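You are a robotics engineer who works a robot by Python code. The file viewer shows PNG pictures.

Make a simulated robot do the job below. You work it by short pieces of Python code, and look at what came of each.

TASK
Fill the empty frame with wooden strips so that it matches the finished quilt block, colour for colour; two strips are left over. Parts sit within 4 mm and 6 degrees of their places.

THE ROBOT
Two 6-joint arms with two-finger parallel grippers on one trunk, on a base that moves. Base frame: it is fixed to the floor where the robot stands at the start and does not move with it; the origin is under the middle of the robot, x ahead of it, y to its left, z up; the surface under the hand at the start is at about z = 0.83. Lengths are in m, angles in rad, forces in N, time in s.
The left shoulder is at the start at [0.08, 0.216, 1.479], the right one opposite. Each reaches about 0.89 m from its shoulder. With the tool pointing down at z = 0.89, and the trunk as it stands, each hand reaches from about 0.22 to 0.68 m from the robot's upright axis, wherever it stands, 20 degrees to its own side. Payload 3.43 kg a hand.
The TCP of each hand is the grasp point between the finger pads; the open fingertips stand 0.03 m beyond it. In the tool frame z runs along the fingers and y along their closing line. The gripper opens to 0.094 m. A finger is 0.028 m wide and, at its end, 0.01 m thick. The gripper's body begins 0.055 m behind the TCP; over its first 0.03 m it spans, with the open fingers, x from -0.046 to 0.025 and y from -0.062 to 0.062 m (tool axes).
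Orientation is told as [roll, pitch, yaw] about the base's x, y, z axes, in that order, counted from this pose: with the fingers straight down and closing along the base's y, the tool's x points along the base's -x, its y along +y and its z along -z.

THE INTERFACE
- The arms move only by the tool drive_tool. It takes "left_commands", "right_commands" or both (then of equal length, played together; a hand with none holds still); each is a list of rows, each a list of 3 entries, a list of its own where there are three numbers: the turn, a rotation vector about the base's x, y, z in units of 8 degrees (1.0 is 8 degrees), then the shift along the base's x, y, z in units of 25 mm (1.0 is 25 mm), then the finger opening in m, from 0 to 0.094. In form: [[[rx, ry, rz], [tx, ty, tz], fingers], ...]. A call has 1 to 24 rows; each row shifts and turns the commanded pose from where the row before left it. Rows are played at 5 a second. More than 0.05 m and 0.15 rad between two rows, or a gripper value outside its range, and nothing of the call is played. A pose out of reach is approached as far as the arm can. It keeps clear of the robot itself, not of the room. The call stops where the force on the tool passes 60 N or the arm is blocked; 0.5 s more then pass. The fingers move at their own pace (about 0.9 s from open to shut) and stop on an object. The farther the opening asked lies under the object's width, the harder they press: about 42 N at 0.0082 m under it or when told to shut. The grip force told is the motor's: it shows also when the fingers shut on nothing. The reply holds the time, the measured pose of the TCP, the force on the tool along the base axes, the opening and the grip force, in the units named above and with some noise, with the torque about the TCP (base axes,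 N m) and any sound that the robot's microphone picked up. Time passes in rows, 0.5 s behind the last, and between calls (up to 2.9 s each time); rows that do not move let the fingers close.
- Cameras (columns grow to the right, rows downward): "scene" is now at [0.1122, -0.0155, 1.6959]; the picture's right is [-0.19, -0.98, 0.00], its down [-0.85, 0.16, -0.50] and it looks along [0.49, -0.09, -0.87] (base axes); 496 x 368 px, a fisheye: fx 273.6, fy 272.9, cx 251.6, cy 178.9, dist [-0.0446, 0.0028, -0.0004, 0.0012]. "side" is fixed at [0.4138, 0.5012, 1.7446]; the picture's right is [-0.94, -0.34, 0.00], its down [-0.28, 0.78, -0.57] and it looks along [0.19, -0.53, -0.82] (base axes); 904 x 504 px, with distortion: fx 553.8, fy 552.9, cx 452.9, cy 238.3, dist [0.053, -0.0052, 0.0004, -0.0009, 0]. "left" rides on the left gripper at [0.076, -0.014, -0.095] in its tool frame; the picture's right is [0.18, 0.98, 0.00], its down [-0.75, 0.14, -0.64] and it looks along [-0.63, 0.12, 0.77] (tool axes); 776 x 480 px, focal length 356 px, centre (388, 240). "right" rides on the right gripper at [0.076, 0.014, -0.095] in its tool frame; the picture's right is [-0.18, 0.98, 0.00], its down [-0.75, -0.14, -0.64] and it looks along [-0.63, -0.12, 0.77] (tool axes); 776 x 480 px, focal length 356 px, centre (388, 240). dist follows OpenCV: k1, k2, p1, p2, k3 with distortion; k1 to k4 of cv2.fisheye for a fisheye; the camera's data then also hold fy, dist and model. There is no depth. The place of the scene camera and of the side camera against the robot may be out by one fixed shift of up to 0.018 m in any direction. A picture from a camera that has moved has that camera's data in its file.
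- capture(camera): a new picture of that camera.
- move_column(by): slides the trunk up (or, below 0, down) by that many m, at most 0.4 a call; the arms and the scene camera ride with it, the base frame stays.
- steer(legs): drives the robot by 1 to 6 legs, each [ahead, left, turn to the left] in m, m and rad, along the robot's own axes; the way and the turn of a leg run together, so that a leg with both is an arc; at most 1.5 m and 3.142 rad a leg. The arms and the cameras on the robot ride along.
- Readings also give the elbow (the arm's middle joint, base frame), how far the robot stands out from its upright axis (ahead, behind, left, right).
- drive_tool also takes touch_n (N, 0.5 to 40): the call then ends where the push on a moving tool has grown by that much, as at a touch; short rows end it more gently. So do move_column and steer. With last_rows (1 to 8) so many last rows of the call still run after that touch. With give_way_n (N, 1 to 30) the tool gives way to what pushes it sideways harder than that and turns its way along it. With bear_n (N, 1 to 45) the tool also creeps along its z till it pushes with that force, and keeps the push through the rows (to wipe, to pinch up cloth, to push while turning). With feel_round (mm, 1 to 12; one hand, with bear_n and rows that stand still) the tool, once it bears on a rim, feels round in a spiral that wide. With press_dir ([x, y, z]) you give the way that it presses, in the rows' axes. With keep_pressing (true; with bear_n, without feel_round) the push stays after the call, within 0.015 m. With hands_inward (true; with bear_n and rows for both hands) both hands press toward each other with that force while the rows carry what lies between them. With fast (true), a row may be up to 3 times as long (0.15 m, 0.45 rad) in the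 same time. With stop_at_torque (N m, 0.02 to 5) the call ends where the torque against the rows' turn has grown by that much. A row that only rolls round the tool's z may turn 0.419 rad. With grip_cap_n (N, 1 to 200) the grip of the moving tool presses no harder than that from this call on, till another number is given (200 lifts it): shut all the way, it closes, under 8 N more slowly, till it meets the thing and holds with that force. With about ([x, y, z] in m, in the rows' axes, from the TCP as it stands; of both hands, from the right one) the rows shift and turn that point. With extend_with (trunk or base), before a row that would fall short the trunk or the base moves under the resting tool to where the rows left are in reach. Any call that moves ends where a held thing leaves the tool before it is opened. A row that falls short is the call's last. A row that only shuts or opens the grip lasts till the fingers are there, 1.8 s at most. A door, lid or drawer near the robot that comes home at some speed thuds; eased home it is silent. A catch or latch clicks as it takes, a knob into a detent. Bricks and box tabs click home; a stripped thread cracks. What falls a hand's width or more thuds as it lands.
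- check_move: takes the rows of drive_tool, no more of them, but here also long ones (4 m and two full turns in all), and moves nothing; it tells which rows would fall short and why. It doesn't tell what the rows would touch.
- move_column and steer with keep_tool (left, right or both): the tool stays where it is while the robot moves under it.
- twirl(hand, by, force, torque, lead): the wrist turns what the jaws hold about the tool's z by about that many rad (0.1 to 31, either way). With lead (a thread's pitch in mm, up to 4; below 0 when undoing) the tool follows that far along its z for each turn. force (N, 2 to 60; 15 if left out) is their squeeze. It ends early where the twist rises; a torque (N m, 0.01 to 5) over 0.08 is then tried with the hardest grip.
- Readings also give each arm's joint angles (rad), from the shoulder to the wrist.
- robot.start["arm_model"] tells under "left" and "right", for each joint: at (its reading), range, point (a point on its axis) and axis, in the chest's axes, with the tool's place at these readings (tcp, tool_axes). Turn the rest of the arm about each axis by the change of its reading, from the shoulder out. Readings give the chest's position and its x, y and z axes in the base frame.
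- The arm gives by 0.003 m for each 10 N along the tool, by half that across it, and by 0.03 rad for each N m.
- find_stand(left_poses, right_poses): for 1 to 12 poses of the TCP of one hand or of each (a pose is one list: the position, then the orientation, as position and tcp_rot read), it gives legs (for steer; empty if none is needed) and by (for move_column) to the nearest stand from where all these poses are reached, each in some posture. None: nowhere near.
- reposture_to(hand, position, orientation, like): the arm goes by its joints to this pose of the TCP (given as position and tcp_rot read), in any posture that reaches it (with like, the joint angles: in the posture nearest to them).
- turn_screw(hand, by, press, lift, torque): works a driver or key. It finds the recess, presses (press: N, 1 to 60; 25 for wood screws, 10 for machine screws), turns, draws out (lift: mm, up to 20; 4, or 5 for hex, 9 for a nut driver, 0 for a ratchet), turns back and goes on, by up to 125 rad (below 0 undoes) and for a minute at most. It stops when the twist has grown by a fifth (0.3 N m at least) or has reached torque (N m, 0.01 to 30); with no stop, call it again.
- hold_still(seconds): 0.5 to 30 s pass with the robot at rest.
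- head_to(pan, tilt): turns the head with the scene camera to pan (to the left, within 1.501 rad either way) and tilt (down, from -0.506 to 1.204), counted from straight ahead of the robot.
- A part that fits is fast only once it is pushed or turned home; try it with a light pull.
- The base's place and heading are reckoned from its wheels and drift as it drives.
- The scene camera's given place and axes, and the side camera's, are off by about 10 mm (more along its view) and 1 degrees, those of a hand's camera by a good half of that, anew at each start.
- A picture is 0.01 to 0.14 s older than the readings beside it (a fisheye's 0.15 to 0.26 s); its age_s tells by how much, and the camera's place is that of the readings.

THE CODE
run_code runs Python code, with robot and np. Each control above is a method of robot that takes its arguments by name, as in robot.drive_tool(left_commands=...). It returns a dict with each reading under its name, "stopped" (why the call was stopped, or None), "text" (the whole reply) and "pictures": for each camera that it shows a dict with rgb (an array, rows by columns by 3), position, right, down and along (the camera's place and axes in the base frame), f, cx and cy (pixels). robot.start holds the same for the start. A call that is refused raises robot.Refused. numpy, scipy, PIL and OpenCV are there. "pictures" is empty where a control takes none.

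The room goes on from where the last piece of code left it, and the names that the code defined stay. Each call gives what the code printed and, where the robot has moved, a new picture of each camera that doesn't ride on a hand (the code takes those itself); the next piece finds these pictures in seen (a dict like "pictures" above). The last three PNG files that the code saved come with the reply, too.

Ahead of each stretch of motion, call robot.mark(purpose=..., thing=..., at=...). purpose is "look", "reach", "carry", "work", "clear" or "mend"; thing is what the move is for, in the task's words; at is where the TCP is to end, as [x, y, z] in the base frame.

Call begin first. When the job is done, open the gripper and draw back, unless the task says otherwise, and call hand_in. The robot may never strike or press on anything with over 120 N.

Request:
begin()

```text
The code runs in /workdir/runs/start0.
clock: 0.0
left_position: [0.5195, 0.4839, 1.0581]
left_tcp_rot: [0.0, -0.001, 0.0]
left_contact_force: [0.4, 1.1, 0.4]
left_ft_torque: [0.0, 0.0, 0.02]
left_grip_width: 0.094
left_grasp_force: 0.1
left_joint angles: [0.548, 0.499, 0.0, 1.461, 0.0, -1.96, -0.548]
left_elbow: [0.2558, 0.3218, 1.181]
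right_position: [0.55, -0.3204, 1.0592]
right_tcp_rot: [0.0, 0.0, -0.001]
right_contact_force: [-0.7, 0.2, 0.0]
right_ft_torque: [-0.02, -0.01, -0.04]
right_grip_width: 0.0939
right_grasp_force: 0.0
right_joint angles: [0.22, 0.41, 0.0, 1.604, 0.0, -2.011, -0.22]
right_elbow: [0.256, -0.2564, 1.1597]
trunk travel left (down, up): [-0.81, 0.03]
robot x, y, heading: [0.0006, -0.0008, 0.0]
stands out: [0.597, 0.332, 0.546, 0.383]
chest position: [-0.0, 0.0001, 1.4777]
chest axes: [[1.0, 0.0, -0.0003], [0.0, 1.0, 0.0], [0.0003, 0.0, 1.0]]
head pan, tilt: [-0.188, 1.045]
at 0 s; pictures: scene, side
```

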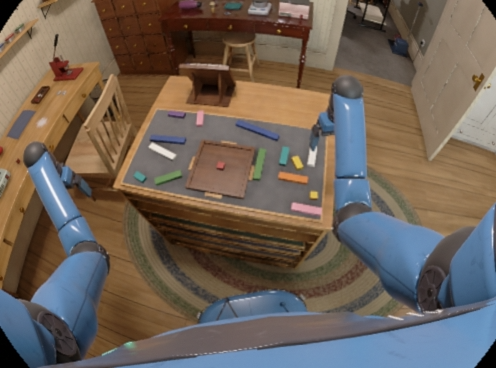

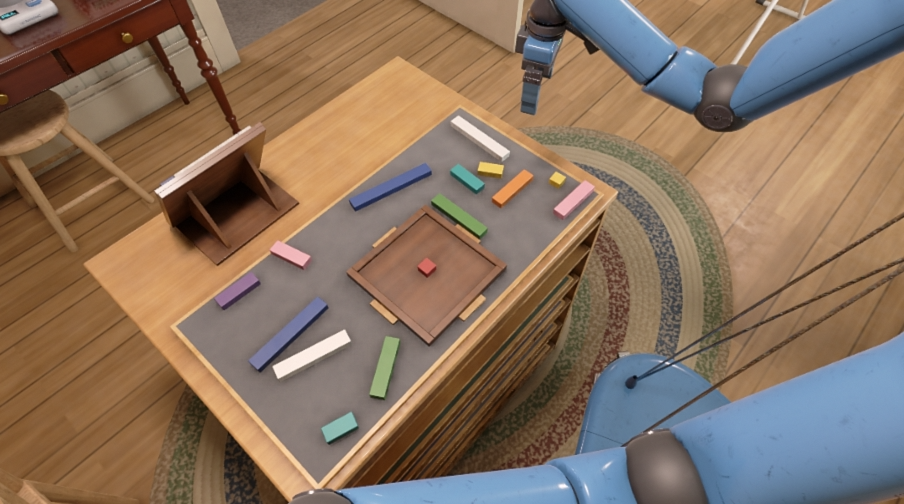

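```python
from PIL import Image
import cv2, os
print(os.getcwd())
def cap(c):
    r=robot.capture(camera=c)
    return r['pictures'][c]
P={c:cap(c) for c in ['scene','side','left','right']}
for c,p in P.items():
    print(c,{k:v for k,v in p.items() if k!='rgb'})
def save(name,a,s=1,box=None):
    if box: a=a[box[1]:box[3],box[0]:box[2]]
    if s!=1: a=cv2.resize(a,None,fx=s,fy=s,interpolation=cv2.INTER_CUBIC)
    Image.fromarray(a).save(name)
save('a.png',P['scene']['rgb'],5,(100,40,350,240))
save('b.png',P['side']['rgb'],2.5,(130,90,630,490))
save('c.png',np.vstack([P['left']['rgb'],P['right']['rgb']]))
print(robot.start.keys()); print(robot.start['arm_model'])
```

```text
/workdir/runs/start0
scene {'position': array([ 0.1122, -0.0155,  1.6959]), 'right': array([-1.866e-01, -9.824e-01,  1.000e-04]), 'down': array([-0.8503,  0.1615, -0.5009]), 'along': array([ 0.492 , -0.0936, -0.8655]), 'f': 273.6, 'cx': 251.6, 'cy': 178.9, 'fy': 272.9, 'dist': array([-0.0446,  0.0028, -0.0004,  0.0012]), 'model': 'fisheye', 'age_s': 0.238}
side {'position': array([0.4138, 0.5012, 1.7446]), 'right': array([-0.9407, -0.3391,  0.    ]), 'down': array([-0.2796,  0.7755, -0.5661]), 'along': array([ 0.192 , -0.5325, -0.8244]), 'f': 553.8, 'cx': 452.9, 'cy': 238.3, 'fy': 552.9, 'dist': array([ 0.053 , -0.0052,  0.0004, -0.0009,  0.    ]), 'model': 'radial', 'age_s': 0.095}
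left {'position': array([0.4431, 0.469 , 1.1543]), 'right': array([-1.836e-01,  9.830e-01, -7.000e-04]), 'down': array([0.753 , 0.1412, 0.6426]), 'along': array([ 0.6318,  0.1174, -0.7662]), 'f': 355.8, 'cx': 388.0, 'cy': 240.0, 'age_s': 0.044}
right {'position': array([ 0.4745, -0.3066,  1.1525]), 'right': array([1.845e-01, 9.828e-01, 8.000e-04]), 'down': array([ 0.753 , -0.1418,  0.6425]), 'along': array([ 0.6317, -0.1181, -0.7662]), 'f': 355.8, 'cx': 388.0, 'cy': 240.0, 'age_s': 0.028}
dict_keys(['stopped', 'text', 'clock', 'left_position', 'left_tcp_rot', 'left_contact_force', 'left_ft_torque', 'left_grip_width', 'left_grasp_force', 'left_joint angles', 'left_elbow', 'right_position', 'right_tcp_rot', 'right_contact_force', 'right_ft_torque', 'right_grip_width', 'right_grasp_force', 'right_joint angles', 'right_elbow', 'trunk travel left (down, up)', 'robot x, y, heading', 'stands out', 'chest position', 'chest axes', 'head pan, tilt', 'pictures', 'arm_model'])
{'left': {'at': [0.54821, 0.49899, 0.0, 1.46014, 0.0, -1.95913, -0.54821], 'range': [[-1.8675, 1.8675], [-1.15192, 2.16421], [0.0, 0.0], [0.03491, 2.56563], [-2.86234, 2.86234], [-2.00713, 2.00713], [-3.00197, 3.00197]], 'point': [[0.0796, 0.2156, 0.1021], [0.0796, 0.2156, 0.0002], [0.1241, 0.2427, -0.0952], [0.2555, 0.3229, -0.3002], [0.3477, 0.3793, -0.296], [0.5182, 0.4834, -0.2142], [0.5183, 0.4834, -0.2842]], 'axis': [[-0.0003, 0.0, 1.0], [0.5212, -0.8534, 0.0001], [0.0, 0.0, 0.0], [0.5212, -0.8534, 0.0001], [-0.7898, -0.4824, -0.3789], [0.5212, -0.8534, 0.0001], [-0.0003, -0.0001, 1.0]], 'slides': [False, False, False, False, False, False, False], 'tcp': [0.5183, 0.4834, -0.4192], 'tool_axes': [[-1.0, 0.0, -0.0003], [0.0, 1.0, 0.0001], [0.0003, 0.0001, -1.0]]}, 'right': {'at': [0.21974, 0.40945, 0.0, 1.60308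, 0.0, -2.00992, -0.21956], 'range': [[-1.8675, 1.8675], [-1.15192, 2.16421], [0.0, 0.0], [0.03491, 2.56563], [-2.86234, 2.86234], [-2.00713, 2.00713], [-3.00197, 3.00197]], 'point': [[0.0796, -0.2157, 0.1021], [0.0796, -0.2157, 0.0002], [0.1219, -0.2251, -0.0995], [0.2536, -0.2545, -0.3175], [0.3587, -0.278, -0.3075], [0.5492, -0.3205, -0.2151], [0.5494, -0.3206, -0.2851]], 'axis': [[0.0003, 0.0, -1.0], [-0.2179, -0.976, -0.0001], [0.0, 0.0, 0.0], [-0.2179, -0.976, -0.0001], [0.8822, -0.197, 0.4277], [-0.218, -0.976, 0.0], [0.0027, -0.0006, -1.0]], 'slides': [False, False, False, False, False, False, False], 'tcp': [0.5498, -0.3206, -0.4201], 'tool_axes': [[-1.0, 0.0001, -0.0027], [0.0001, 1.0, -0.0006], [0.0027, -0.0006, -1.0]]}}
at 0 s; pictures: a.png, b.png, c.png
```

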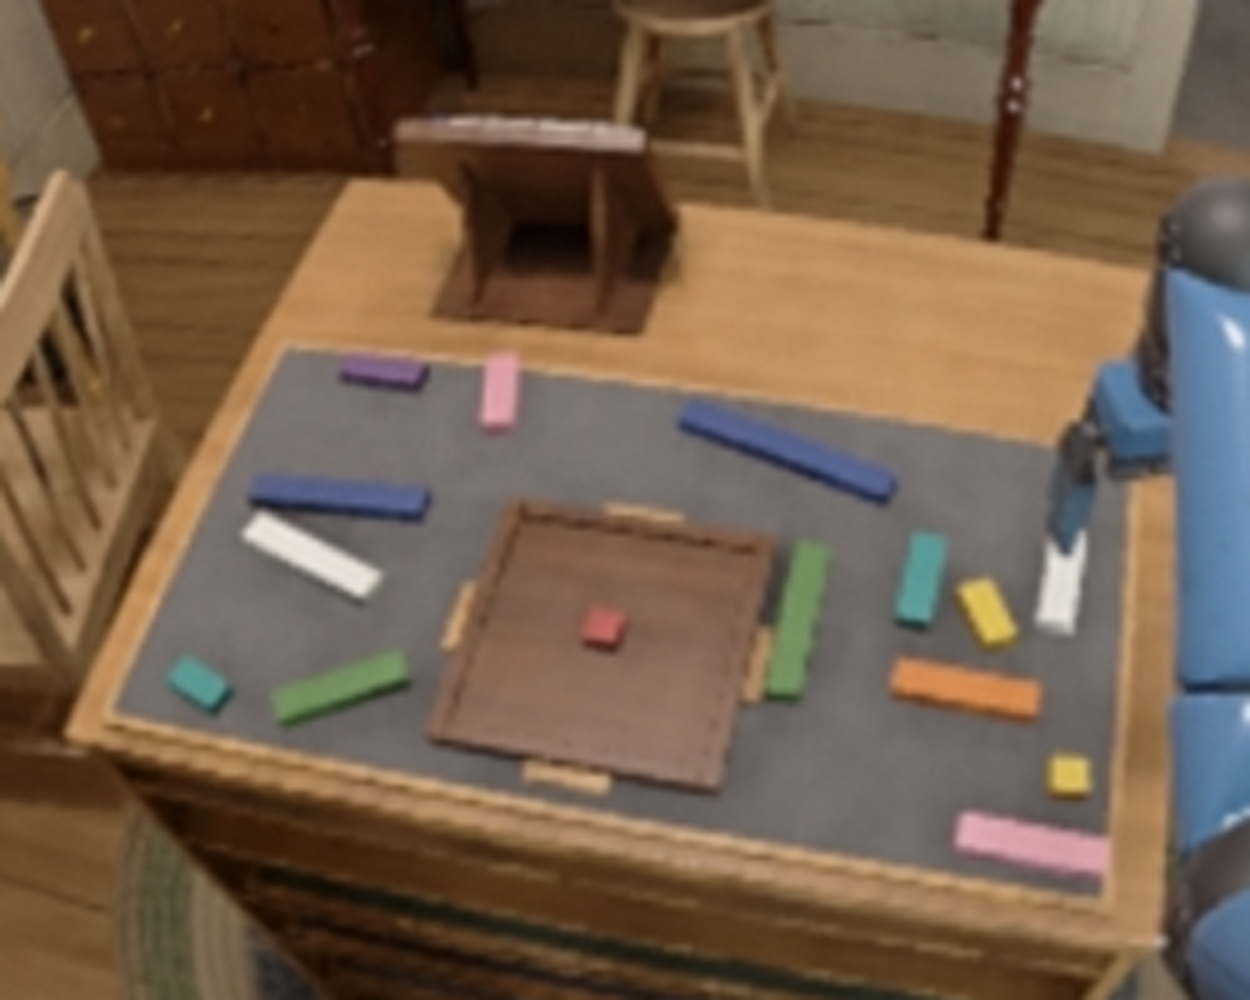

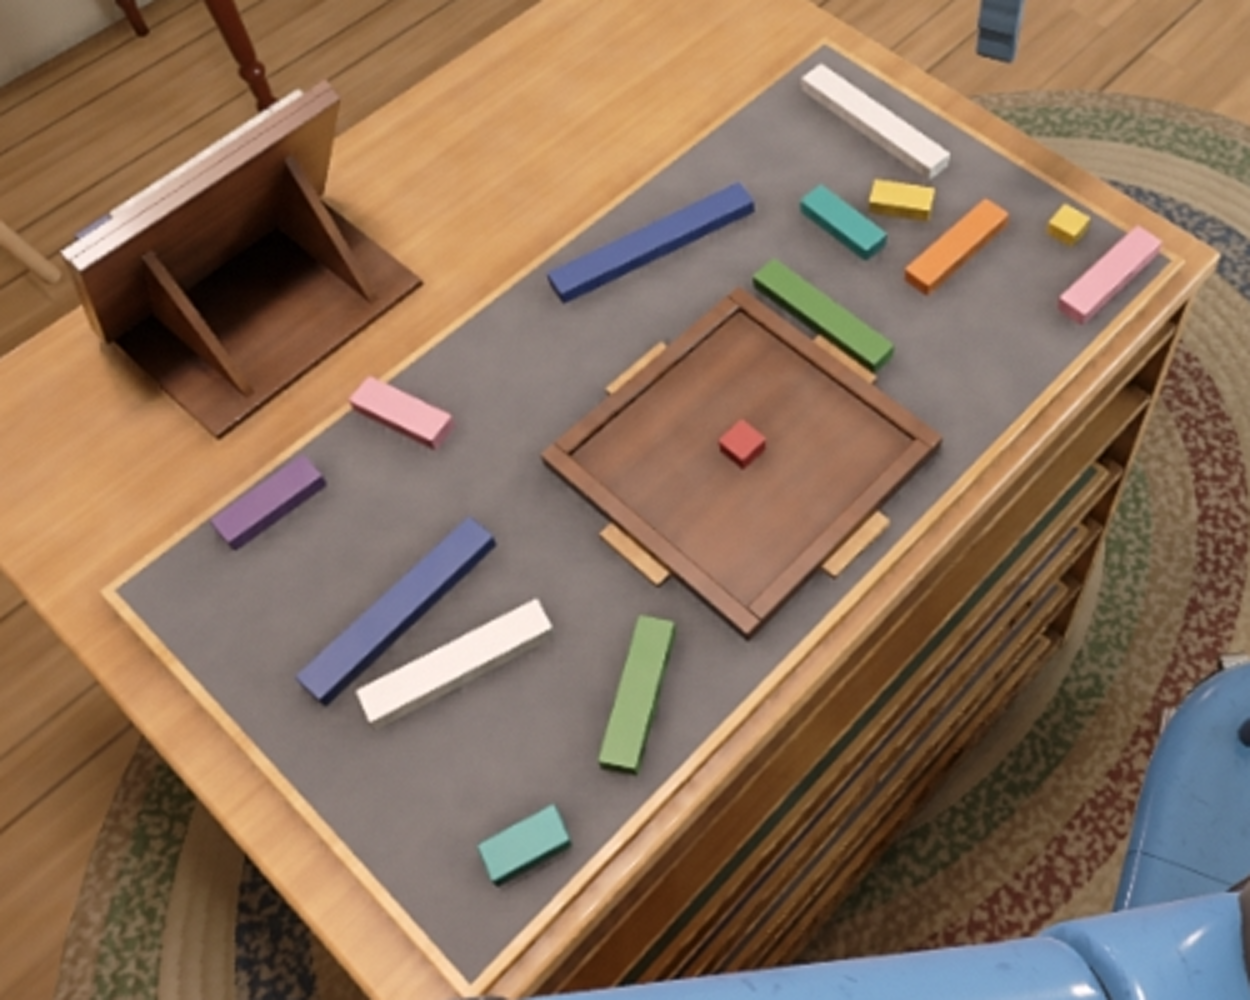

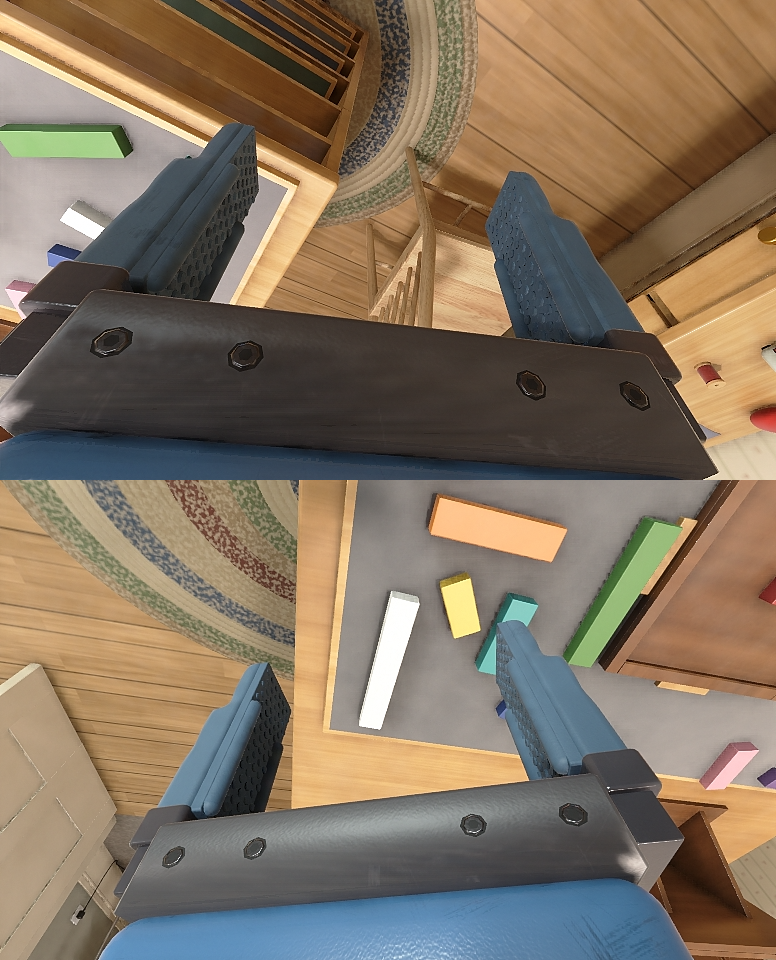

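```python
from scipy.spatial.transform import Rotation as Rot
np.set_printoptions(precision=4,suppress=True,linewidth=160)
def KD(p):
    K=np.array([[p['f'],0,p['cx']],[0,p.get('fy',p['f']),p['cy']],[0,0,1.]])
    return K,np.array(p.get('dist',np.zeros(5)),float)
def camR(p):
    M=np.array([p['right'],p['down'],p['along']]).T
    u,s,v=np.linalg.svd(M); return u@v
def rays(p,uv):
    uv=np.array(uv,float).reshape(-1,1,2); K,D=KD(p)
    if p.get('model')=='fisheye': n=cv2.fisheye.undistortPoints(uv,K,D)
    else: n=cv2.undistortPoints(uv,K,D)
    n=n.reshape(-1,2); d=np.c_[n,np.ones(len(n))]@camR(p).T
    return d/np.linalg.norm(d,axis=1,keepdims=True)
def onz(p,uv,z):
    d=rays(p,uv); o=np.array(p['position']); t=(z-o[2])/d[:,2]
    return o+d*t[:,None]
def proj(p,X):
    X=np.array(X,float).reshape(-1,3); c=(X-np.array(p['position']))@camR(p); K,D=KD(p)
    if p.get('model')=='fisheye': u,_=cv2.fisheye.projectPoints(c.reshape(-1,1,3),np.zeros(3),np.zeros(3),K,D)
    else: u,_=cv2.projectPoints(c.reshape(-1,1,3),np.zeros(3),np.zeros(3),K,D)
    return u.reshape(-1,2)
def tri(obs):
    A=np.zeros((3,3));b=np.zeros(3)
    for p,uv in obs:
        d=rays(p,uv)[0];M=np.eye(3)-np.outer(d,d);A+=M;b+=M@np.array(p['position'])
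    X=np.linalg.solve(A,b)
    return X,[np.round(proj(p,X)[0]-uv,1) for p,uv in obs]
sc=lambda x,y:np.array([(x+.5)/5-.5+100,(y+.5)/5-.5+40]); sd=lambda x,y:np.array([(x+.5)/2.5-.5+130,(y+.5)/2.5-.5+90])
pairs={'red':((604,624),(742,438)),'frFL':((512,502),(543,455)),'frFR':((777,540),(738,288)),'frNR':((720,788),(942,437)),'frNL':((430,738),(749,630)),
'easelTL':((398,130),(72,262)),'easelTR':((643,140),(330,88)),'easelbaseNL':((433,318),(219,436)),'easelbaseNR':((642,334),(422,284)),
'matFL':((283,346),(105,594)),'matNL':((105,720),(470,995)),'tableNR':((1163,942),(1217,258))}
for k,(a,b) in pairs.items():
    print(k,*tri([(P['scene'],sc(*a)),(P['side'],sd(*b))]))
save('a.png',P['side']['rgb'],6,(140,105,320,275))
save('b.png',P['scene']['rgb'],2.5)
```

```text
red [0.6525 0.0002 0.8685] [array([-1.1,  2.7]), array([-2.9, -4.9])]
frFL [0.7903 0.0576 0.8556] [array([-0.9,  2.4]), array([-2.6, -4.7])]
frFR [ 0.7103 -0.1386  0.8584] [array([-1. ,  2.6]), array([-2.4, -4.5])]
frNR [ 0.5142 -0.0601  0.8541] [array([-1.2,  2.9]), array([-3.1, -4.8])]
frNL [0.5942 0.1363 0.8506] [array([-0.9,  2.3]), array([-2.8, -4.4])]
easelTL [1.0724 0.1124 1.0316] [array([-0.8,  2.4]), array([-3.5, -6.1])]
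easelTR [ 0.9986 -0.0861  1.0329] [array([-0.8,  2.5]), array([-2.8, -5.7])]
easelbaseNL [1.0384 0.1159 0.8376] [array([-0.8,  2.2]), array([-2.8, -4.9])]
easelbaseNR [ 0.9656 -0.0681  0.8415] [array([-1. ,  2.7]), array([-2.9, -5.7])]
matFL [1.0334 0.2582 0.8443] [array([-0.8,  2.1]), array([-3. , -5.1])]
matNL [0.6696 0.407  0.8341] [array([-0.8,  1.9]), array([-2.8, -4.8])]
tableNR [ 0.3504 -0.3406  0.8179] [array([-1.6,  3.9]), array([-3.7, -5.7])]
at 0 s; pictures: a.png, b.png
```

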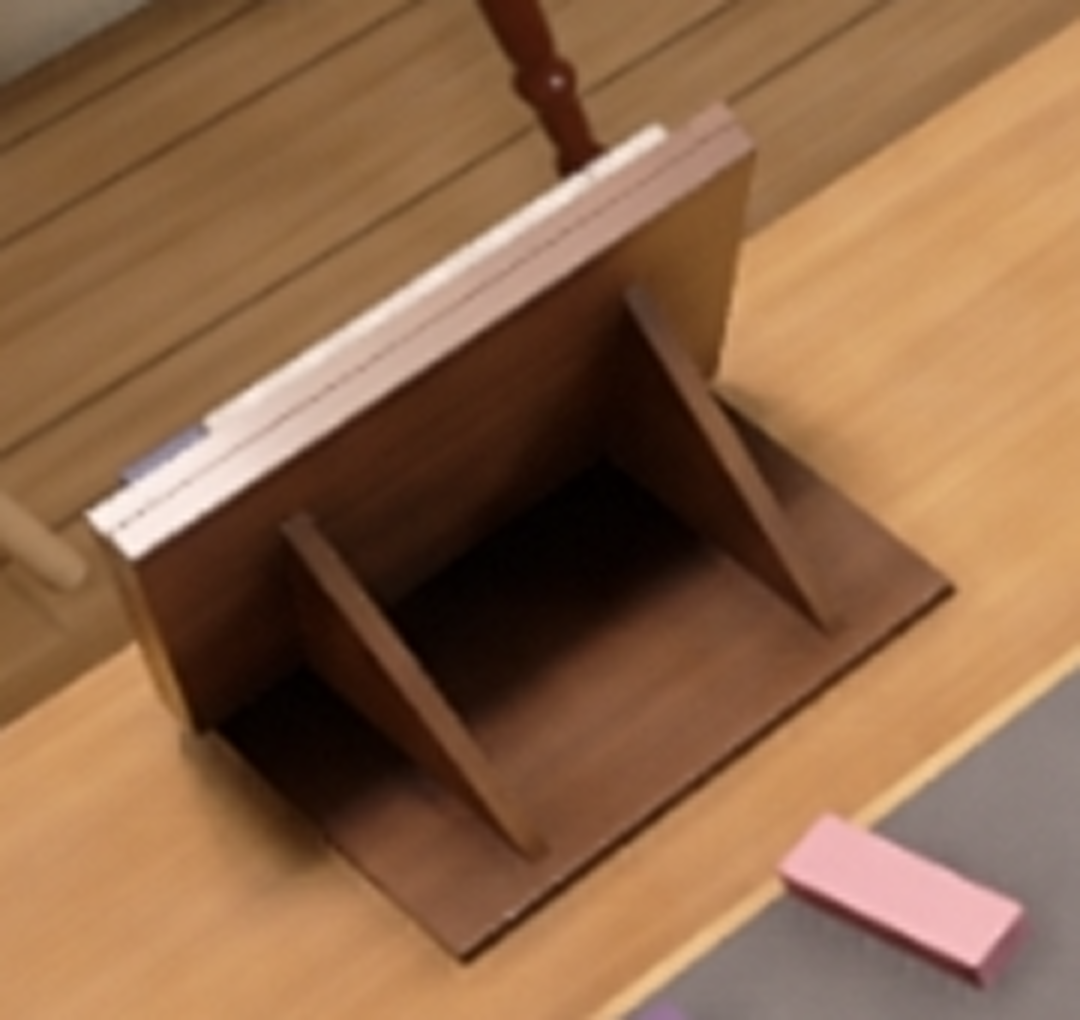

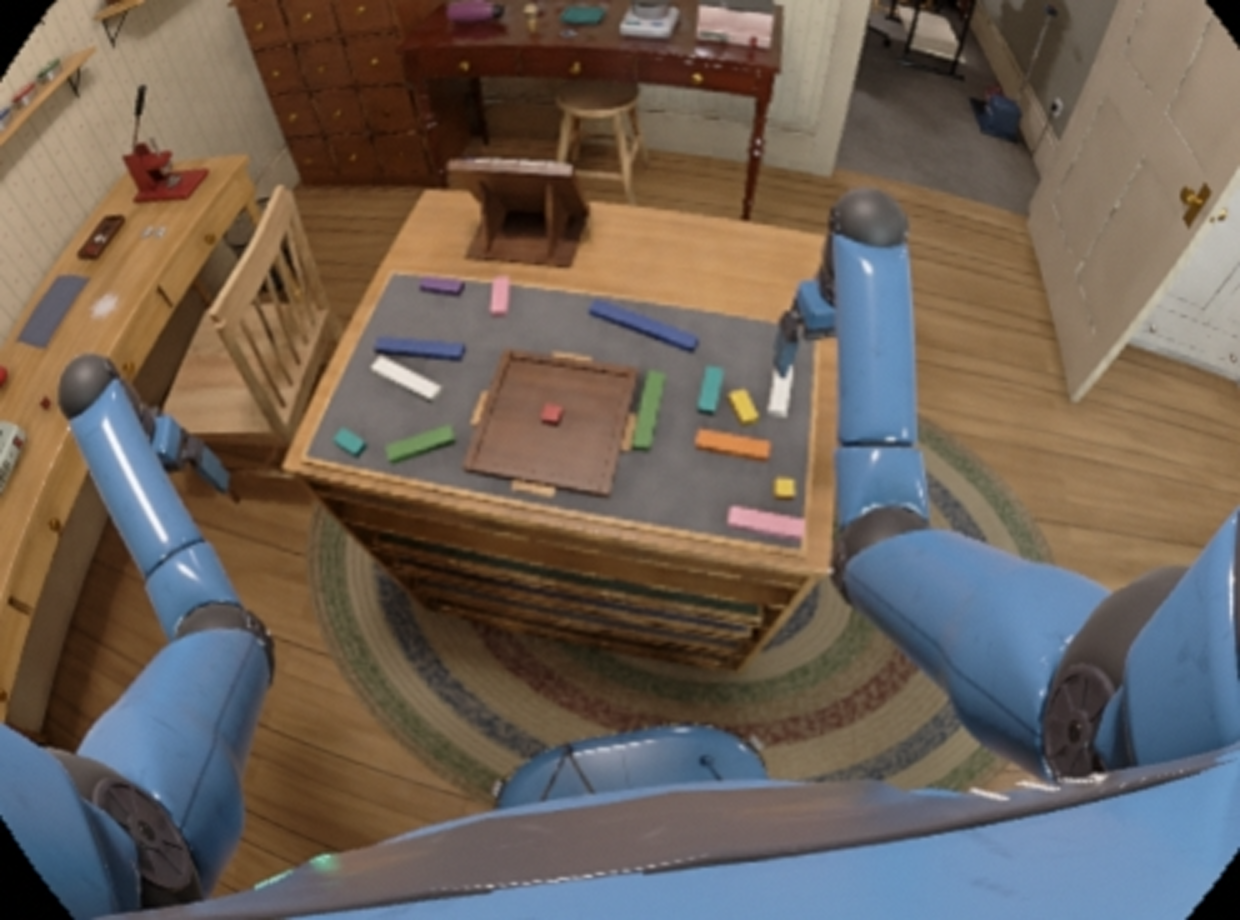

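```python
import time
t=time.time()
r=robot.capture(camera='right'); print(r['text']); print(r.keys())
def capN(c,n=4):
    ps=[cap(c) for _ in range(n)]
    p=dict(ps[0]); p['rgb']=np.mean([q['rgb'] for q in ps],0).round().astype(np.uint8)
    for k in ['position','right','down','along']: p[k]=np.mean([q[k] for q in ps],0)
    p['sd']=np.std([q['position'] for q in ps],0); p['isd']=np.std([q['rgb'] for q in ps],0).mean(); p['cam']=c
    return p
P={c:capN(c) for c in ['scene','side','left','right']}
print(time.time()-t,[(p['sd'],p['isd']) for p in P.values()])
tops={'white6':[(802,80),(820,65),(949,153),(932,169)],'yellow2':[(875,180),(934,187),(931,207),(870,199)],'teal3':[(801,200),(820,185),(886,233),(868,250)],
'orange4':[(906,268),(989,199),(1008,212),(926,283)],'yellow1':[(1050,218),(1068,205),(1089,217),(1071,232)],'pink4':[(1060,298),(1142,226),(1161,239),(1080,311)],
'green5':[(754,276),(774,260),(893,344),(874,361)],'blue7':[(548,274),(740,183),(754,201),(562,293)],'pink3':[(350,399),(370,377),(452,415),(434,437)],
'purple3':[(212,520),(305,457),(323,477),(230,540)],'blue6':[(298,681),(473,518),(495,537),(322,700)],'white5':[(356,693),(537,599),(552,624),(370,720)],
'green4':[(641,616),(675,620),(636,768),(601,764)],'teal2':[(478,845),(553,805),(568,836),(493,877)],'red1':[(720,438),(743,420),(765,438),(742,457)]}
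init={}
for k,v in tops.items():
    X=onz(P['side'],[sd(*q) for q in v],0.85)
    a=(X[1]-X[0]+X[2]-X[3])/2;b=(X[2]-X[1]+X[3]-X[0])/2
    if np.linalg.norm(a)<np.linalg.norm(b): a,b=b,a
    init[k]=np.r_[X.mean(0)[:2],np.arctan(a[1]/a[0])]
    print(k,X.mean(0),round(np.degrees(init[k][2]),1),np.round([np.linalg.norm(a),np.linalg.norm(b)],4))
save('a.png',P['right']['rgb'],2.5,(280,0,776,400))
save('b.png',P['side']['rgb'],6,(335,185,520,355))
save('c.png',P['side']['rgb'],1.7)
```

```text
taken
dict_keys(['stopped', 'text', 'taken', 'pictures'])
5.3203229904174805 [(array([0., 0., 0.]), np.float64(0.600398547712044)), (array([0., 0., 0.]), np.float64(0.6031066003723192)), (array([0., 0., 0.]), np.float64(4.041295618029301)), (array([0., 0., 0.]), np.float64(3.251235219168819))]
white6 [ 0.6608 -0.3589  0.85  ] -24.4 [0.1577 0.0252]
yellow2 [ 0.6089 -0.2793  0.85  ] 10.3 [0.0519 0.0227]
teal3 [ 0.6481 -0.2371  0.85  ] -24.7 [0.078  0.0239]
orange4 [ 0.5494 -0.2454  0.85  ] 65.7 [0.1059 0.0217]
yellow1 [ 0.4674 -0.3004  0.85  ] 62.5 [0.0229 0.0217]
pink4 [ 0.422  -0.2592  0.85  ] 64.7 [0.1075 0.0198]
green5 [ 0.6318 -0.1382  0.85  ] -21.9 [0.1287 0.0231]
blue7 [ 0.7908 -0.1621  0.85  ] 52.8 [0.184 0.024]
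pink3 [0.9043 0.0599 0.85  ] -7.1 [0.0771 0.023 ]
purple3 [0.9553 0.1628 0.85  ] 63.3 [0.0761 0.0237]
blue6 [0.8223 0.2066 0.85  ] 70.9 [0.1576 0.0234]
white5 [0.7677 0.2281 0.85  ] 50.9 [0.1316 0.0227]
green4 [0.641  0.2072 0.85  ] -80.6 [0.1057 0.0236]
teal2 [0.6691 0.3225 0.85  ] 49.0 [0.0505 0.0228]
red1 [ 0.648  -0.0021  0.85  ] -24.1 [0.0238 0.0237]
at 0 s; pictures: a.png, b.png, c.png
```

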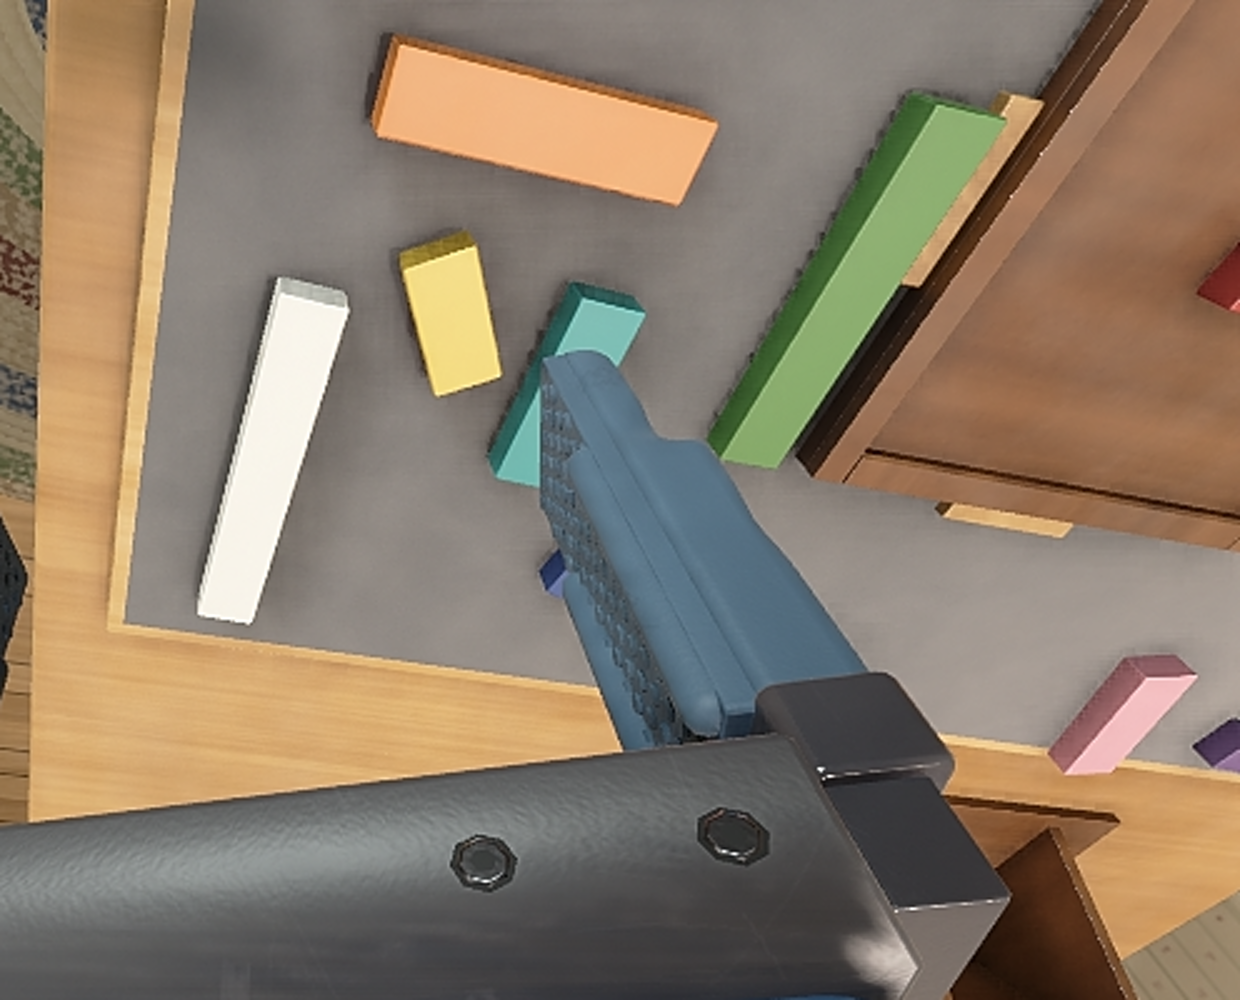

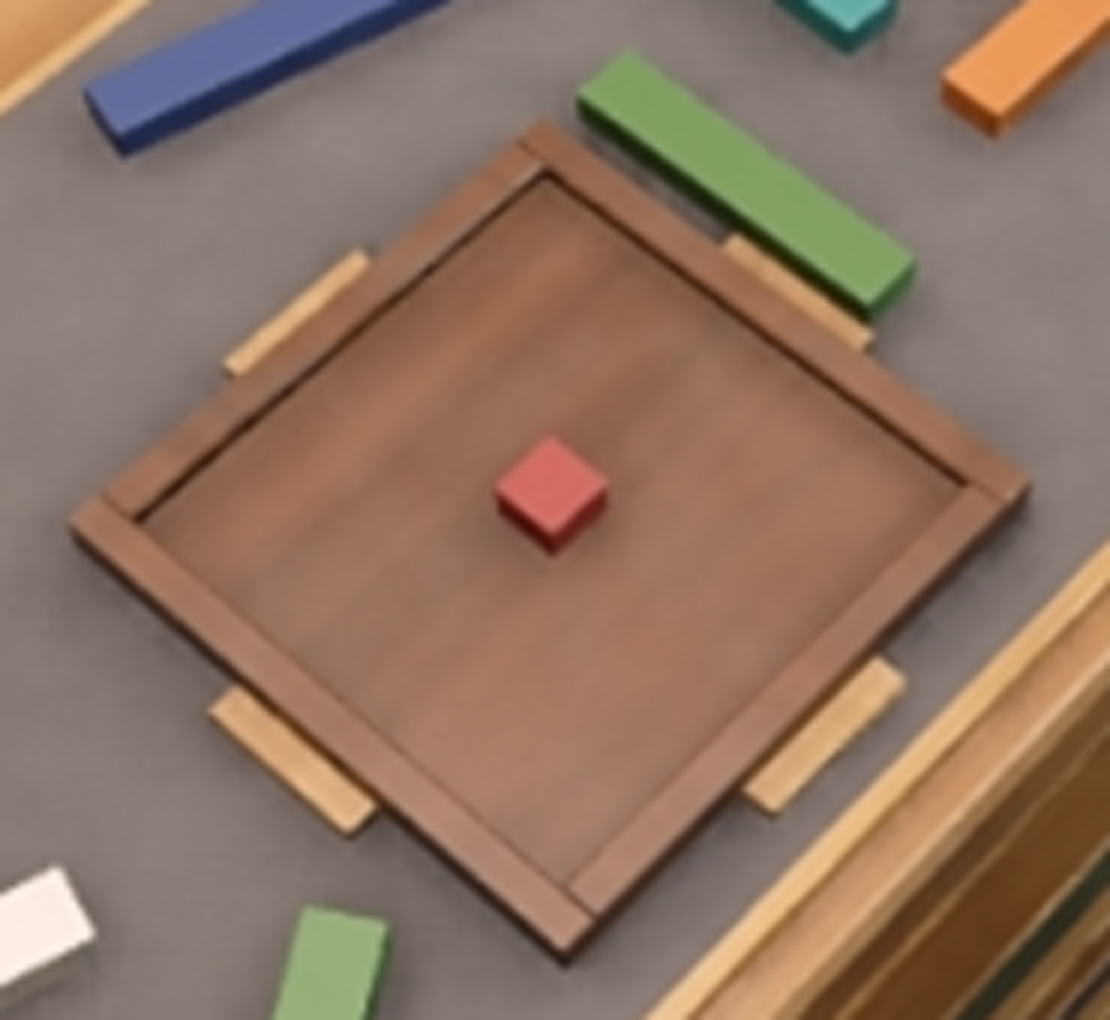

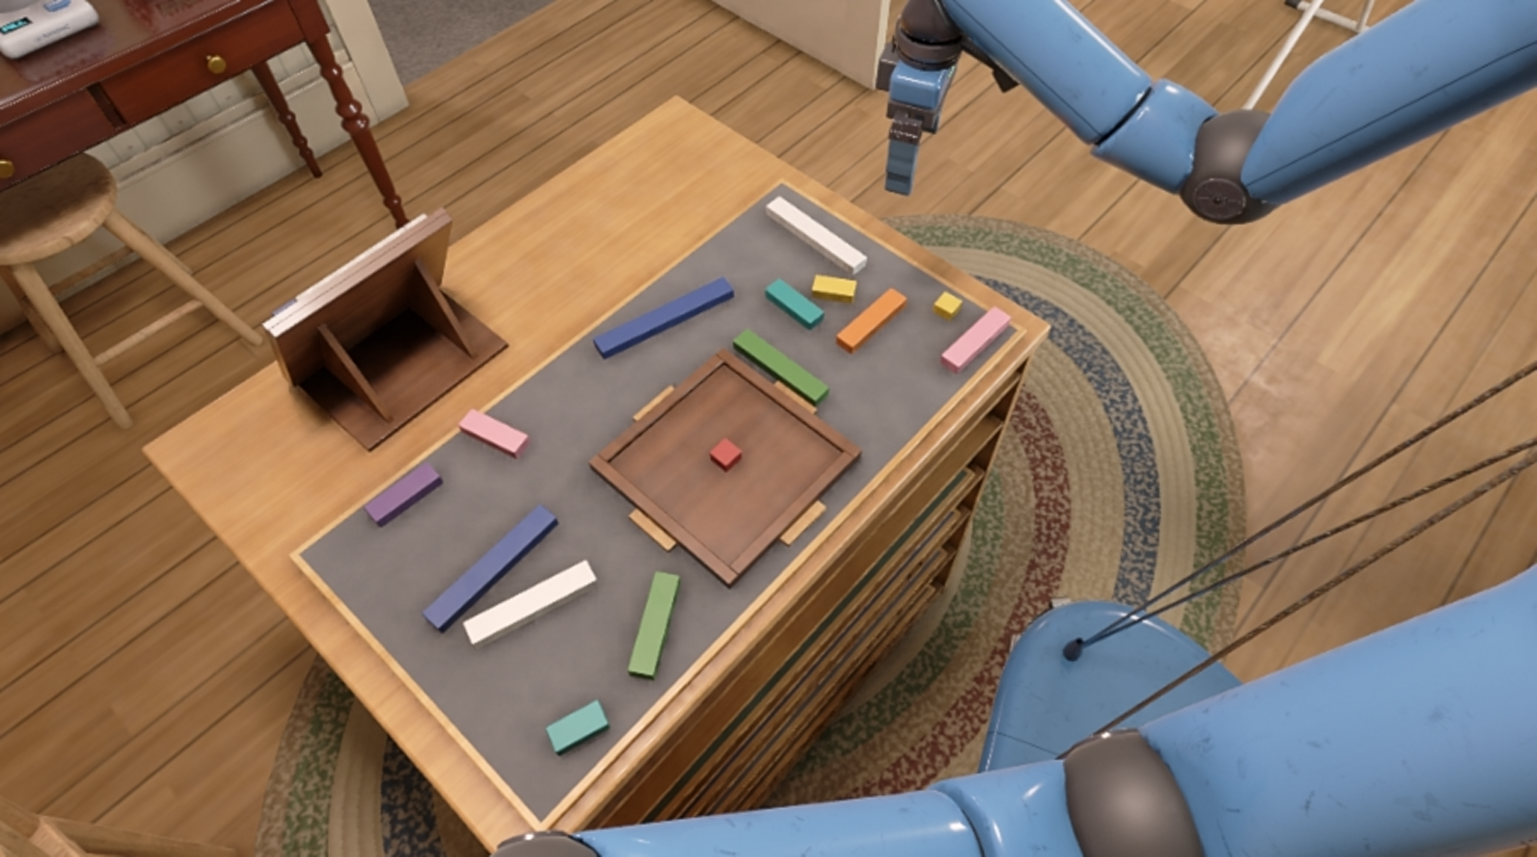

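```python
from scipy.optimize import least_squares
from scipy.ndimage import map_coordinates, gaussian_filter1d
from scipy.sparse import lil_matrix
def Rz(a): c,s=np.cos(a),np.sin(a); return np.array([[c,-s,0],[s,c,0],[0,0,1.]])
def rv(v): return cv2.Rodrigues(np.array(v,float))[0]
R0=np.diag([-1.,1,-1])
V={};PR={}
def addp(k,v,s,m=None):
    V[k]=np.array(v,float).ravel(); PR[k]=((V[k].copy() if m is None else np.array(m,float)),np.broadcast_to(np.array(s,float),V[k].shape).copy())
for c in ['scene','side']: addp('c_'+c,np.zeros(6),[.015]*3+[.012]*3)
for c in ['left','right']: addp('c_'+c,np.zeros(6),[.008]*3+[.004]*3)
addp('dim',[.027,.003,.015],[.003,.002,.005])  # pitch,gap,height
addp('zm',[.833],[.01])
addp('fr',[.648,-.002,np.radians(-22.5)],[.1,.1,.5])
addp('frd',[.096,.108,.004,.009],[.01,.01,.005,.005]) # inner half, outer half, floor h, rim h
for k,v in init.items(): addp(k,v,[.1,.1,.5])
addp('st0',np.zeros(3),1e-6)
def nlen(k): return int(k.split('@')[0][-1])
def boxof(k,V=V):
    pt,g,H=V['dim']; x,y,a=V[k][:3]
    z0=V['zm'][0]+(V['frd'][2] if (k=='red1' or '@f' in k) else 0)
    return np.array([x,y,z0+H/2]),Rz(a),np.array([nlen(k)*pt-g,pt-g,H])/2
SG=[(1,1),(-1,1),(-1,-1),(1,-1)]
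BE=[]  # edges: corner a, corner b, face normals
for i in range(4):
    a,b=SG[i],SG[(i+1)%4]; n=np.r_[(np.array(a)+b)/2,0]
    BE.append((np.r_[a,1.],np.r_[b,1.],n,np.array([0,0,1.]),'t'))
    BE.append((np.r_[a,-1.],np.r_[b,-1.],n,np.array([0,0,-1.]),'b'))
    BE.append((np.r_[a,-1.],np.r_[a,1.],np.array([a[0],0,0.]),np.array([0,a[1],0.]),'v'))
BA=np.array([e[0] for e in BE]);BB=np.array([e[1] for e in BE])
def edges(k,V=V):
    if k=='fr':
        x,y,a=V['fr'];i_,o_,fh,rh=V['frd'];z=V['zm'][0];R=Rz(a);A=[];B=[]
        for h,zz in [(i_,rh),(o_,rh),(i_,fh)]:
            for i in range(4):
                A.append(np.r_[np.array(SG[i])*h,zz]);B.append(np.r_[np.array(SG[(i+1)%4])*h,zz])
        return np.array(A)@R.T+[x,y,z],np.array(B)@R.T+[x,y,z]
    c,R,h=boxof(k,V); return (BA*h)@R.T+c,(BB*h)@R.T+c
def campose(v,V=V):
    R=v['R'];o=v['o'];c=V['c_'+v['cam']]
    o=o+R@c[3:6];R=R@rv(c[:3])
    if v['id'] in V:
        n=V[v['id']];Rn=rv(n[:3]);piv=v.get('tcp',o); o=piv+Rn@(o-piv)+n[3:];R=Rn@R
    s=V[v['st']];S=Rz(s[2]);pv=np.array([.65,0,0])
    return S@(o-pv)+pv+np.r_[s[:2],0],S@R
def pj(v,X,V=V,pose=None):
    o,R=pose or campose(v,V);c=(np.array(X,float).reshape(-1,3)-o)@R;p=v['p']
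    z=np.maximum(c[:,2],1e-3);x=c[:,0]/z;y=c[:,1]/z;r2=x*x+y*y
    if p.get('model')=='fisheye':
        r=np.sqrt(r2)+1e-12;t=np.arctan(r);k=p['dist'];s=t*(1+k[0]*t**2+k[1]*t**4+k[2]*t**6+k[3]*t**8)/r;x=x*s;y=y*s
    elif 'dist' in p:
        k=p['dist'];s=1+k[0]*r2+k[1]*r2**2;x,y=x*s+2*k[2]*x*y+k[3]*(r2+2*x*x),y*s+k[2]*(r2+2*y*y)+2*k[3]*x*y
    return np.c_[x*p['f']+p['cx']+PPO,y*p.get('fy',p['f'])+p['cy']+PPO]
PPO=0.
def cp(v):
    o,R=campose(v);p=dict(v['p']);p.update(position=o,right=R[:,0],down=R[:,1],along=R[:,2]);return p
# nominal mounts of the hand cameras
MT={}
for h,s in [('left',-1),('right',1)]:
    M=np.array([[-s*.184,.983,0],[-.7525,-s*.1412,-.643],[-.632,-s*.118,.766]]).T;u,_,w=np.linalg.svd(M);MT[h]=(np.array([.0755,s*.0142,-.0952]),u@w)
def hits(o,X,c,R,h):
    a=(o-c)@R;d=(X-o)@R;d=np.where(abs(d)<1e-12,1e-12,d);t1=(-h-a)/d;t2=(h-a)/d
    lo=np.minimum(t1,t2).max(1);hi=np.maximum(t1,t2).min(1);return (lo<hi)&(lo<1)&(hi>0)
def gripmask(v):
    m=np.zeros(v['p']['rgb'].shape[:2],np.uint8)
    if v['cam'] not in MT: return m
    t,M=MT[v['cam']];c=V['c_'+v['cam']];pose=(t+M@c[3:6],M@rv(c[:3]));w=v['w']/2
    bx=[((-.025,.022),(-.064,.064),(-.085,-.051))]
    for s in (1,-1): bx+=[((-.016,.016),(s*(w-.003),s*(w+.014)),(-.05,.032)),((-.016,.017),(s*(w-.003),s*(w+.02)),(-.055,.003)),((-.016,.02),(s*(w-.003),s*(w+.02)),(-.055,-.04))]
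    for b in bx:
        X=np.array([[x,y,z] for x in b[0] for y in b[1] for z in b[2]]);u=pj(v,X,pose=pose)
        cv2.fillConvexPoly(m,cv2.convexHull(u.round().astype(np.int32)),1)
    m[370:]=1
    return cv2.dilate(m,np.ones((7,7),np.uint8))
views=[]
cur={k:k for k in init}
def mkview(p,st,w=None,keep=True,held=None):
    v=dict(p=p,cam=p['cam'],st=st,id='v%d'%mkview.n,R=camR(p),o=np.array(p['position'],float),w=w,objs=[q for k,q in cur.items() if k!=held],obs={},held=held);mkview.n+=1
    if v['cam'] in MT:
        t,M=MT[v['cam']];v['Rt']=v['R']@M.T;v['tcp']=v['o']-v['Rt']@t
        addp(v['id'],np.zeros(6),[.0012]*3+[.0005]*3)
    if keep: views.append(v)
    return v
mkview.n=0
def detect(v,rng=4,only=None):
    img=v['p']['rgb'].astype(np.float32);H,W=img.shape[:2];o,Rc=campose(v);m=gripmask(v)
    if 'xmask' in v: m=m|v['xmask']
    for k in v['objs']+['fr']:
        if only and k not in only: continue
        v['obs'].pop(k,None)
        if k in v.get('skip',()): continue
        A,B=edges(k);out=[]
        for e in range(len(A)):
            mid=(A[e]+B[e])/2;dv=(o-mid);dist=np.linalg.norm(dv);dv/=dist;wt=1.;r_=rng
            if k!='fr':
                c,R,h=boxof(k);f1=R@BE[e][2]@dv;f2=R@BE[e][3]@dv;ty=BE[e][4]
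                if max(f1,f2)<=0: continue
                if ty in 'tb' and f1>0:
                    q=pj(v,[mid,mid+[0,0,2*h[2]*(1 if ty=='b' else -1)],mid+(B[e]-A[e])*.01]);tt=q[2]-q[0];tt/=np.linalg.norm(tt)+1e-12;dd=q[1]-q[0];wp=abs(tt[0]*dd[1]-tt[1]*dd[0])
                    if wp<2.5:
                        if ty=='b' or (rng<3 and wp>.7): continue
                        wt=.4
                    else: r_=min(rng,max(1.5,wp*.6))
                if ty=='b': wt=.4
                if ty=='v': wt=.6
            else:
                n=mid-np.r_[V['fr'][:2],mid[2]];n/=np.linalg.norm(n);f=n@dv
                wall=(f<0) if (e<4 or e>=8) else (f>0)
                if e>=8 and not wall: continue
                wt=.35 if wall else .7
                if wall: r_=min(rng,2)
                if e>=8: wt=.15
            if min(((np.array([A[e],B[e]])-o)@Rc)[:,2])<.02: continue
            u=pj(v,[A[e],B[e]]);L=np.linalg.norm(u[1]-u[0])
            if L<5: continue
            n=int(np.clip(L/6,1,14));mg=min(3/L,.45);ts=mg+(1-2*mg)*(np.arange(n)+.5)/n
            X=A[e]+ts[:,None]*(B[e]-A[e]);u=pj(v,X);tg=pj(v,X+(B[e]-A[e])*.01)-u;tg/=np.linalg.norm(tg,axis=1,keepdims=True);nr=np.c_[-tg[:,1],tg[:,0]]
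            ok=(u[:,0]>5)&(u[:,0]<W-6)&(u[:,1]>5)&(u[:,1]<H-6)
            if not ok.any(): continue
            ok[ok]&=m[u[ok,1].astype(int),u[ok,0].astype(int)]==0
            for k2 in v['objs']:
                if k2!=k:
                    c2,R2,h2=boxof(k2)
                    if np.linalg.norm(c2-mid)<.25: ok&=~hits(o,X,c2,R2,h2+([.0002,.0002,-.0002] if (k!='fr' and ty=='t') else .0015))
            if k!='fr' and ty!='t':
                for i in range(4):
                    Rr=Rz(V['fr'][2]+i*np.pi/2);i_,o_,fh,rh=V['frd']
                    ok&=~hits(o,X,np.r_[V['fr'][:2],V['zm'][0]+rh/2]+Rr@[(i_+o_)/2,0,0],Rr,np.array([(o_-i_)/2,o_,rh/2])+.001)
            s=np.arange(-r_-2,r_+2.01,.25);al=np.arange(-2,2.1,1.)
            for i in np.where(ok)[0]:
                G=u[i]+s[:,None,None]*nr[i]+al[None,:,None]*tg[i]
                pr=cv2.remap(img,G[...,0].astype(np.float32),G[...,1].astype(np.float32),cv2.INTER_LINEAR).mean(1)
                g=np.linalg.norm(gaussian_filter1d(pr,2.4,axis=0,order=1,mode='nearest'),axis=1)*4
                sc_=g*np.exp(-.5*(s/(r_*1.2))**2);pk=np.where((g[1:-1]>g[:-2])&(g[1:-1]>=g[2:])&(abs(s[1:-1])<=r_))[0]+1
                if not len(pk): continue
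                j=pk[np.argmax(sc_[pk])]
                if g[j]<5: continue
                dj=.5*(g[j-1]-g[j+1])/(g[j-1]-2*g[j]+g[j+1]);q=u[i]+(s[j]+dj*.25)*nr[i]
                out.append([e,ts[i],*q,*nr[i],wt*min(1,g[j]/15)])
        if out: v['obs'][k]=np.array(out)
def vres(v,V=V,only=None):
    Xs=[];O=[]
    for k,ob in v['obs'].items():
        if only and k not in only: continue
        A,B=edges(k,V);e=ob[:,0].astype(int);Xs.append(A[e]+ob[:,1:2]*(B[e]-A[e]));O.append(ob)
    if not O: return np.zeros(0)
    O=np.vstack(O);u=pj(v,np.vstack(Xs),V)
    return ((u-O[:,2:4])*O[:,4:6]).sum(1)*O[:,6]
def solve(vs,free=None,it=3,sig=.6,rob=.6):
    deps=[set(['c_'+v['cam'],v['id'],v['st'],'dim','zm','frd'])|set(v['obs']) for v in vs]
    ks=[k for k in V if any(k in d for d in deps) and (free is None or k in free)]
    ix={};n=0
    for k in ks: ix[k]=n;n+=len(V[k])
    for _ in range(it):
        Hs=np.zeros((n,n));g=np.zeros(n)
        for k in ks:
            i=np.arange(ix[k],ix[k]+len(V[k]));Hs[i,i]+=1/PR[k][1]**2;g[i]+=(V[k]-PR[k][0])/PR[k][1]**2
        for v,d in zip(vs,deps):
            r=vres(v)
            if not len(r): continue
            sl={};a=0
            for k,ob in v['obs'].items(): sl[k]=slice(a,a+len(ob));a+=len(ob)
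            w=v.get('wt',1)/(1+(r/rob)**2)/sig**2;J=[];I=[]
            for k in ks:
                if k not in d: continue
                for j in range(len(V[k])):
                    V[k][j]+=1e-6
                    if k in sl: col=np.zeros(len(r));col[sl[k]]=(vres(v,only=[k])-r[sl[k]])/1e-6
                    else: col=(vres(v)-r)/1e-6
                    V[k][j]-=1e-6;J.append(col);I.append(ix[k]+j)
            if not J: continue
            J=np.array(J);Hs[np.ix_(I,I)]+=(J*w)@J.T;g[I]+=(J*w)@r
        dx=-np.linalg.solve(Hs,g)
        for k in ks: V[k]+=dx[ix[k]:ix[k]+len(V[k])]
    sd_=np.sqrt(np.diag(np.linalg.inv(Hs)))
    return {k:sd_[ix[k]:ix[k]+len(V[k])] for k in ks}
def overlay(v,name=None,s=2,box=None,pts=True):
    a=cv2.resize(v['p']['rgb'],None,fx=s,fy=s,interpolation=cv2.INTER_CUBIC);o,Rc=campose(v)
    for k in v['objs']+['fr']:
        A,B=edges(k)
        for e in range(len(A)):
            if min(((np.array([A[e],B[e]])-o)@Rc)[:,2])<.02: continue
            if k!='fr':
                c,R,h=boxof(k);dv=o-(A[e]+B[e])/2
                if max(R@BE[e][2]@dv,R@BE[e][3]@dv)<=0: continue
            u=(pj(v,np.linspace(A[e],B[e],6))+.5)*s-.5
            if abs(u).max()<1e4: cv2.polylines(a,[(u*16).astype(np.int32)],False,(0,255,255),1,cv2.LINE_AA,4)
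        if pts and k in v['obs']:
            for q in v['obs'][k]: cv2.circle(a,tuple((((q[2:4]+.5)*s-.5)*16).astype(int).tolist()),20,(255,0,0),-1,cv2.LINE_AA,4)
    if box: a=a[int(box[1]*s):int(box[3]*s),int(box[0]*s):int(box[2]*s)]
    if name: Image.fromarray(a).save(name)
    return a
vS=mkview(P['side'],'st0');vC=mkview(P['scene'],'st0');vR=mkview(P['right'],'st0',.094);vL=mkview(P['left'],'st0',.094)
vC['wt']=.3
for r_ in (4,3,2):
    detect(vS,r_);solve([vS],rob=r_/2)
print({k:V[k] for k in ['dim','zm','fr','frd','c_side']})
overlay(vS,'a.png',2.5,(130,90,630,490));overlay(vC,'b.png',5,(100,40,350,240));Image.fromarray(np.vstack([overlay(vL,s=1.3),overlay(vR,s=1.3)])).save('c.png')
```

```text
{'dim': array([0.0264, 0.0005, 0.0144]), 'zm': array([0.8317]), 'fr': array([ 0.6485,  0.0101, -0.3973]), 'frd': array([0.0952, 0.1091, 0.0056, 0.0072]), 'c_side': array([-0.012 , -0.0048,  0.0047,  0.0012, -0.003 , -0.0002])}
at 0 s; pictures: a.png, b.png, c.png
```

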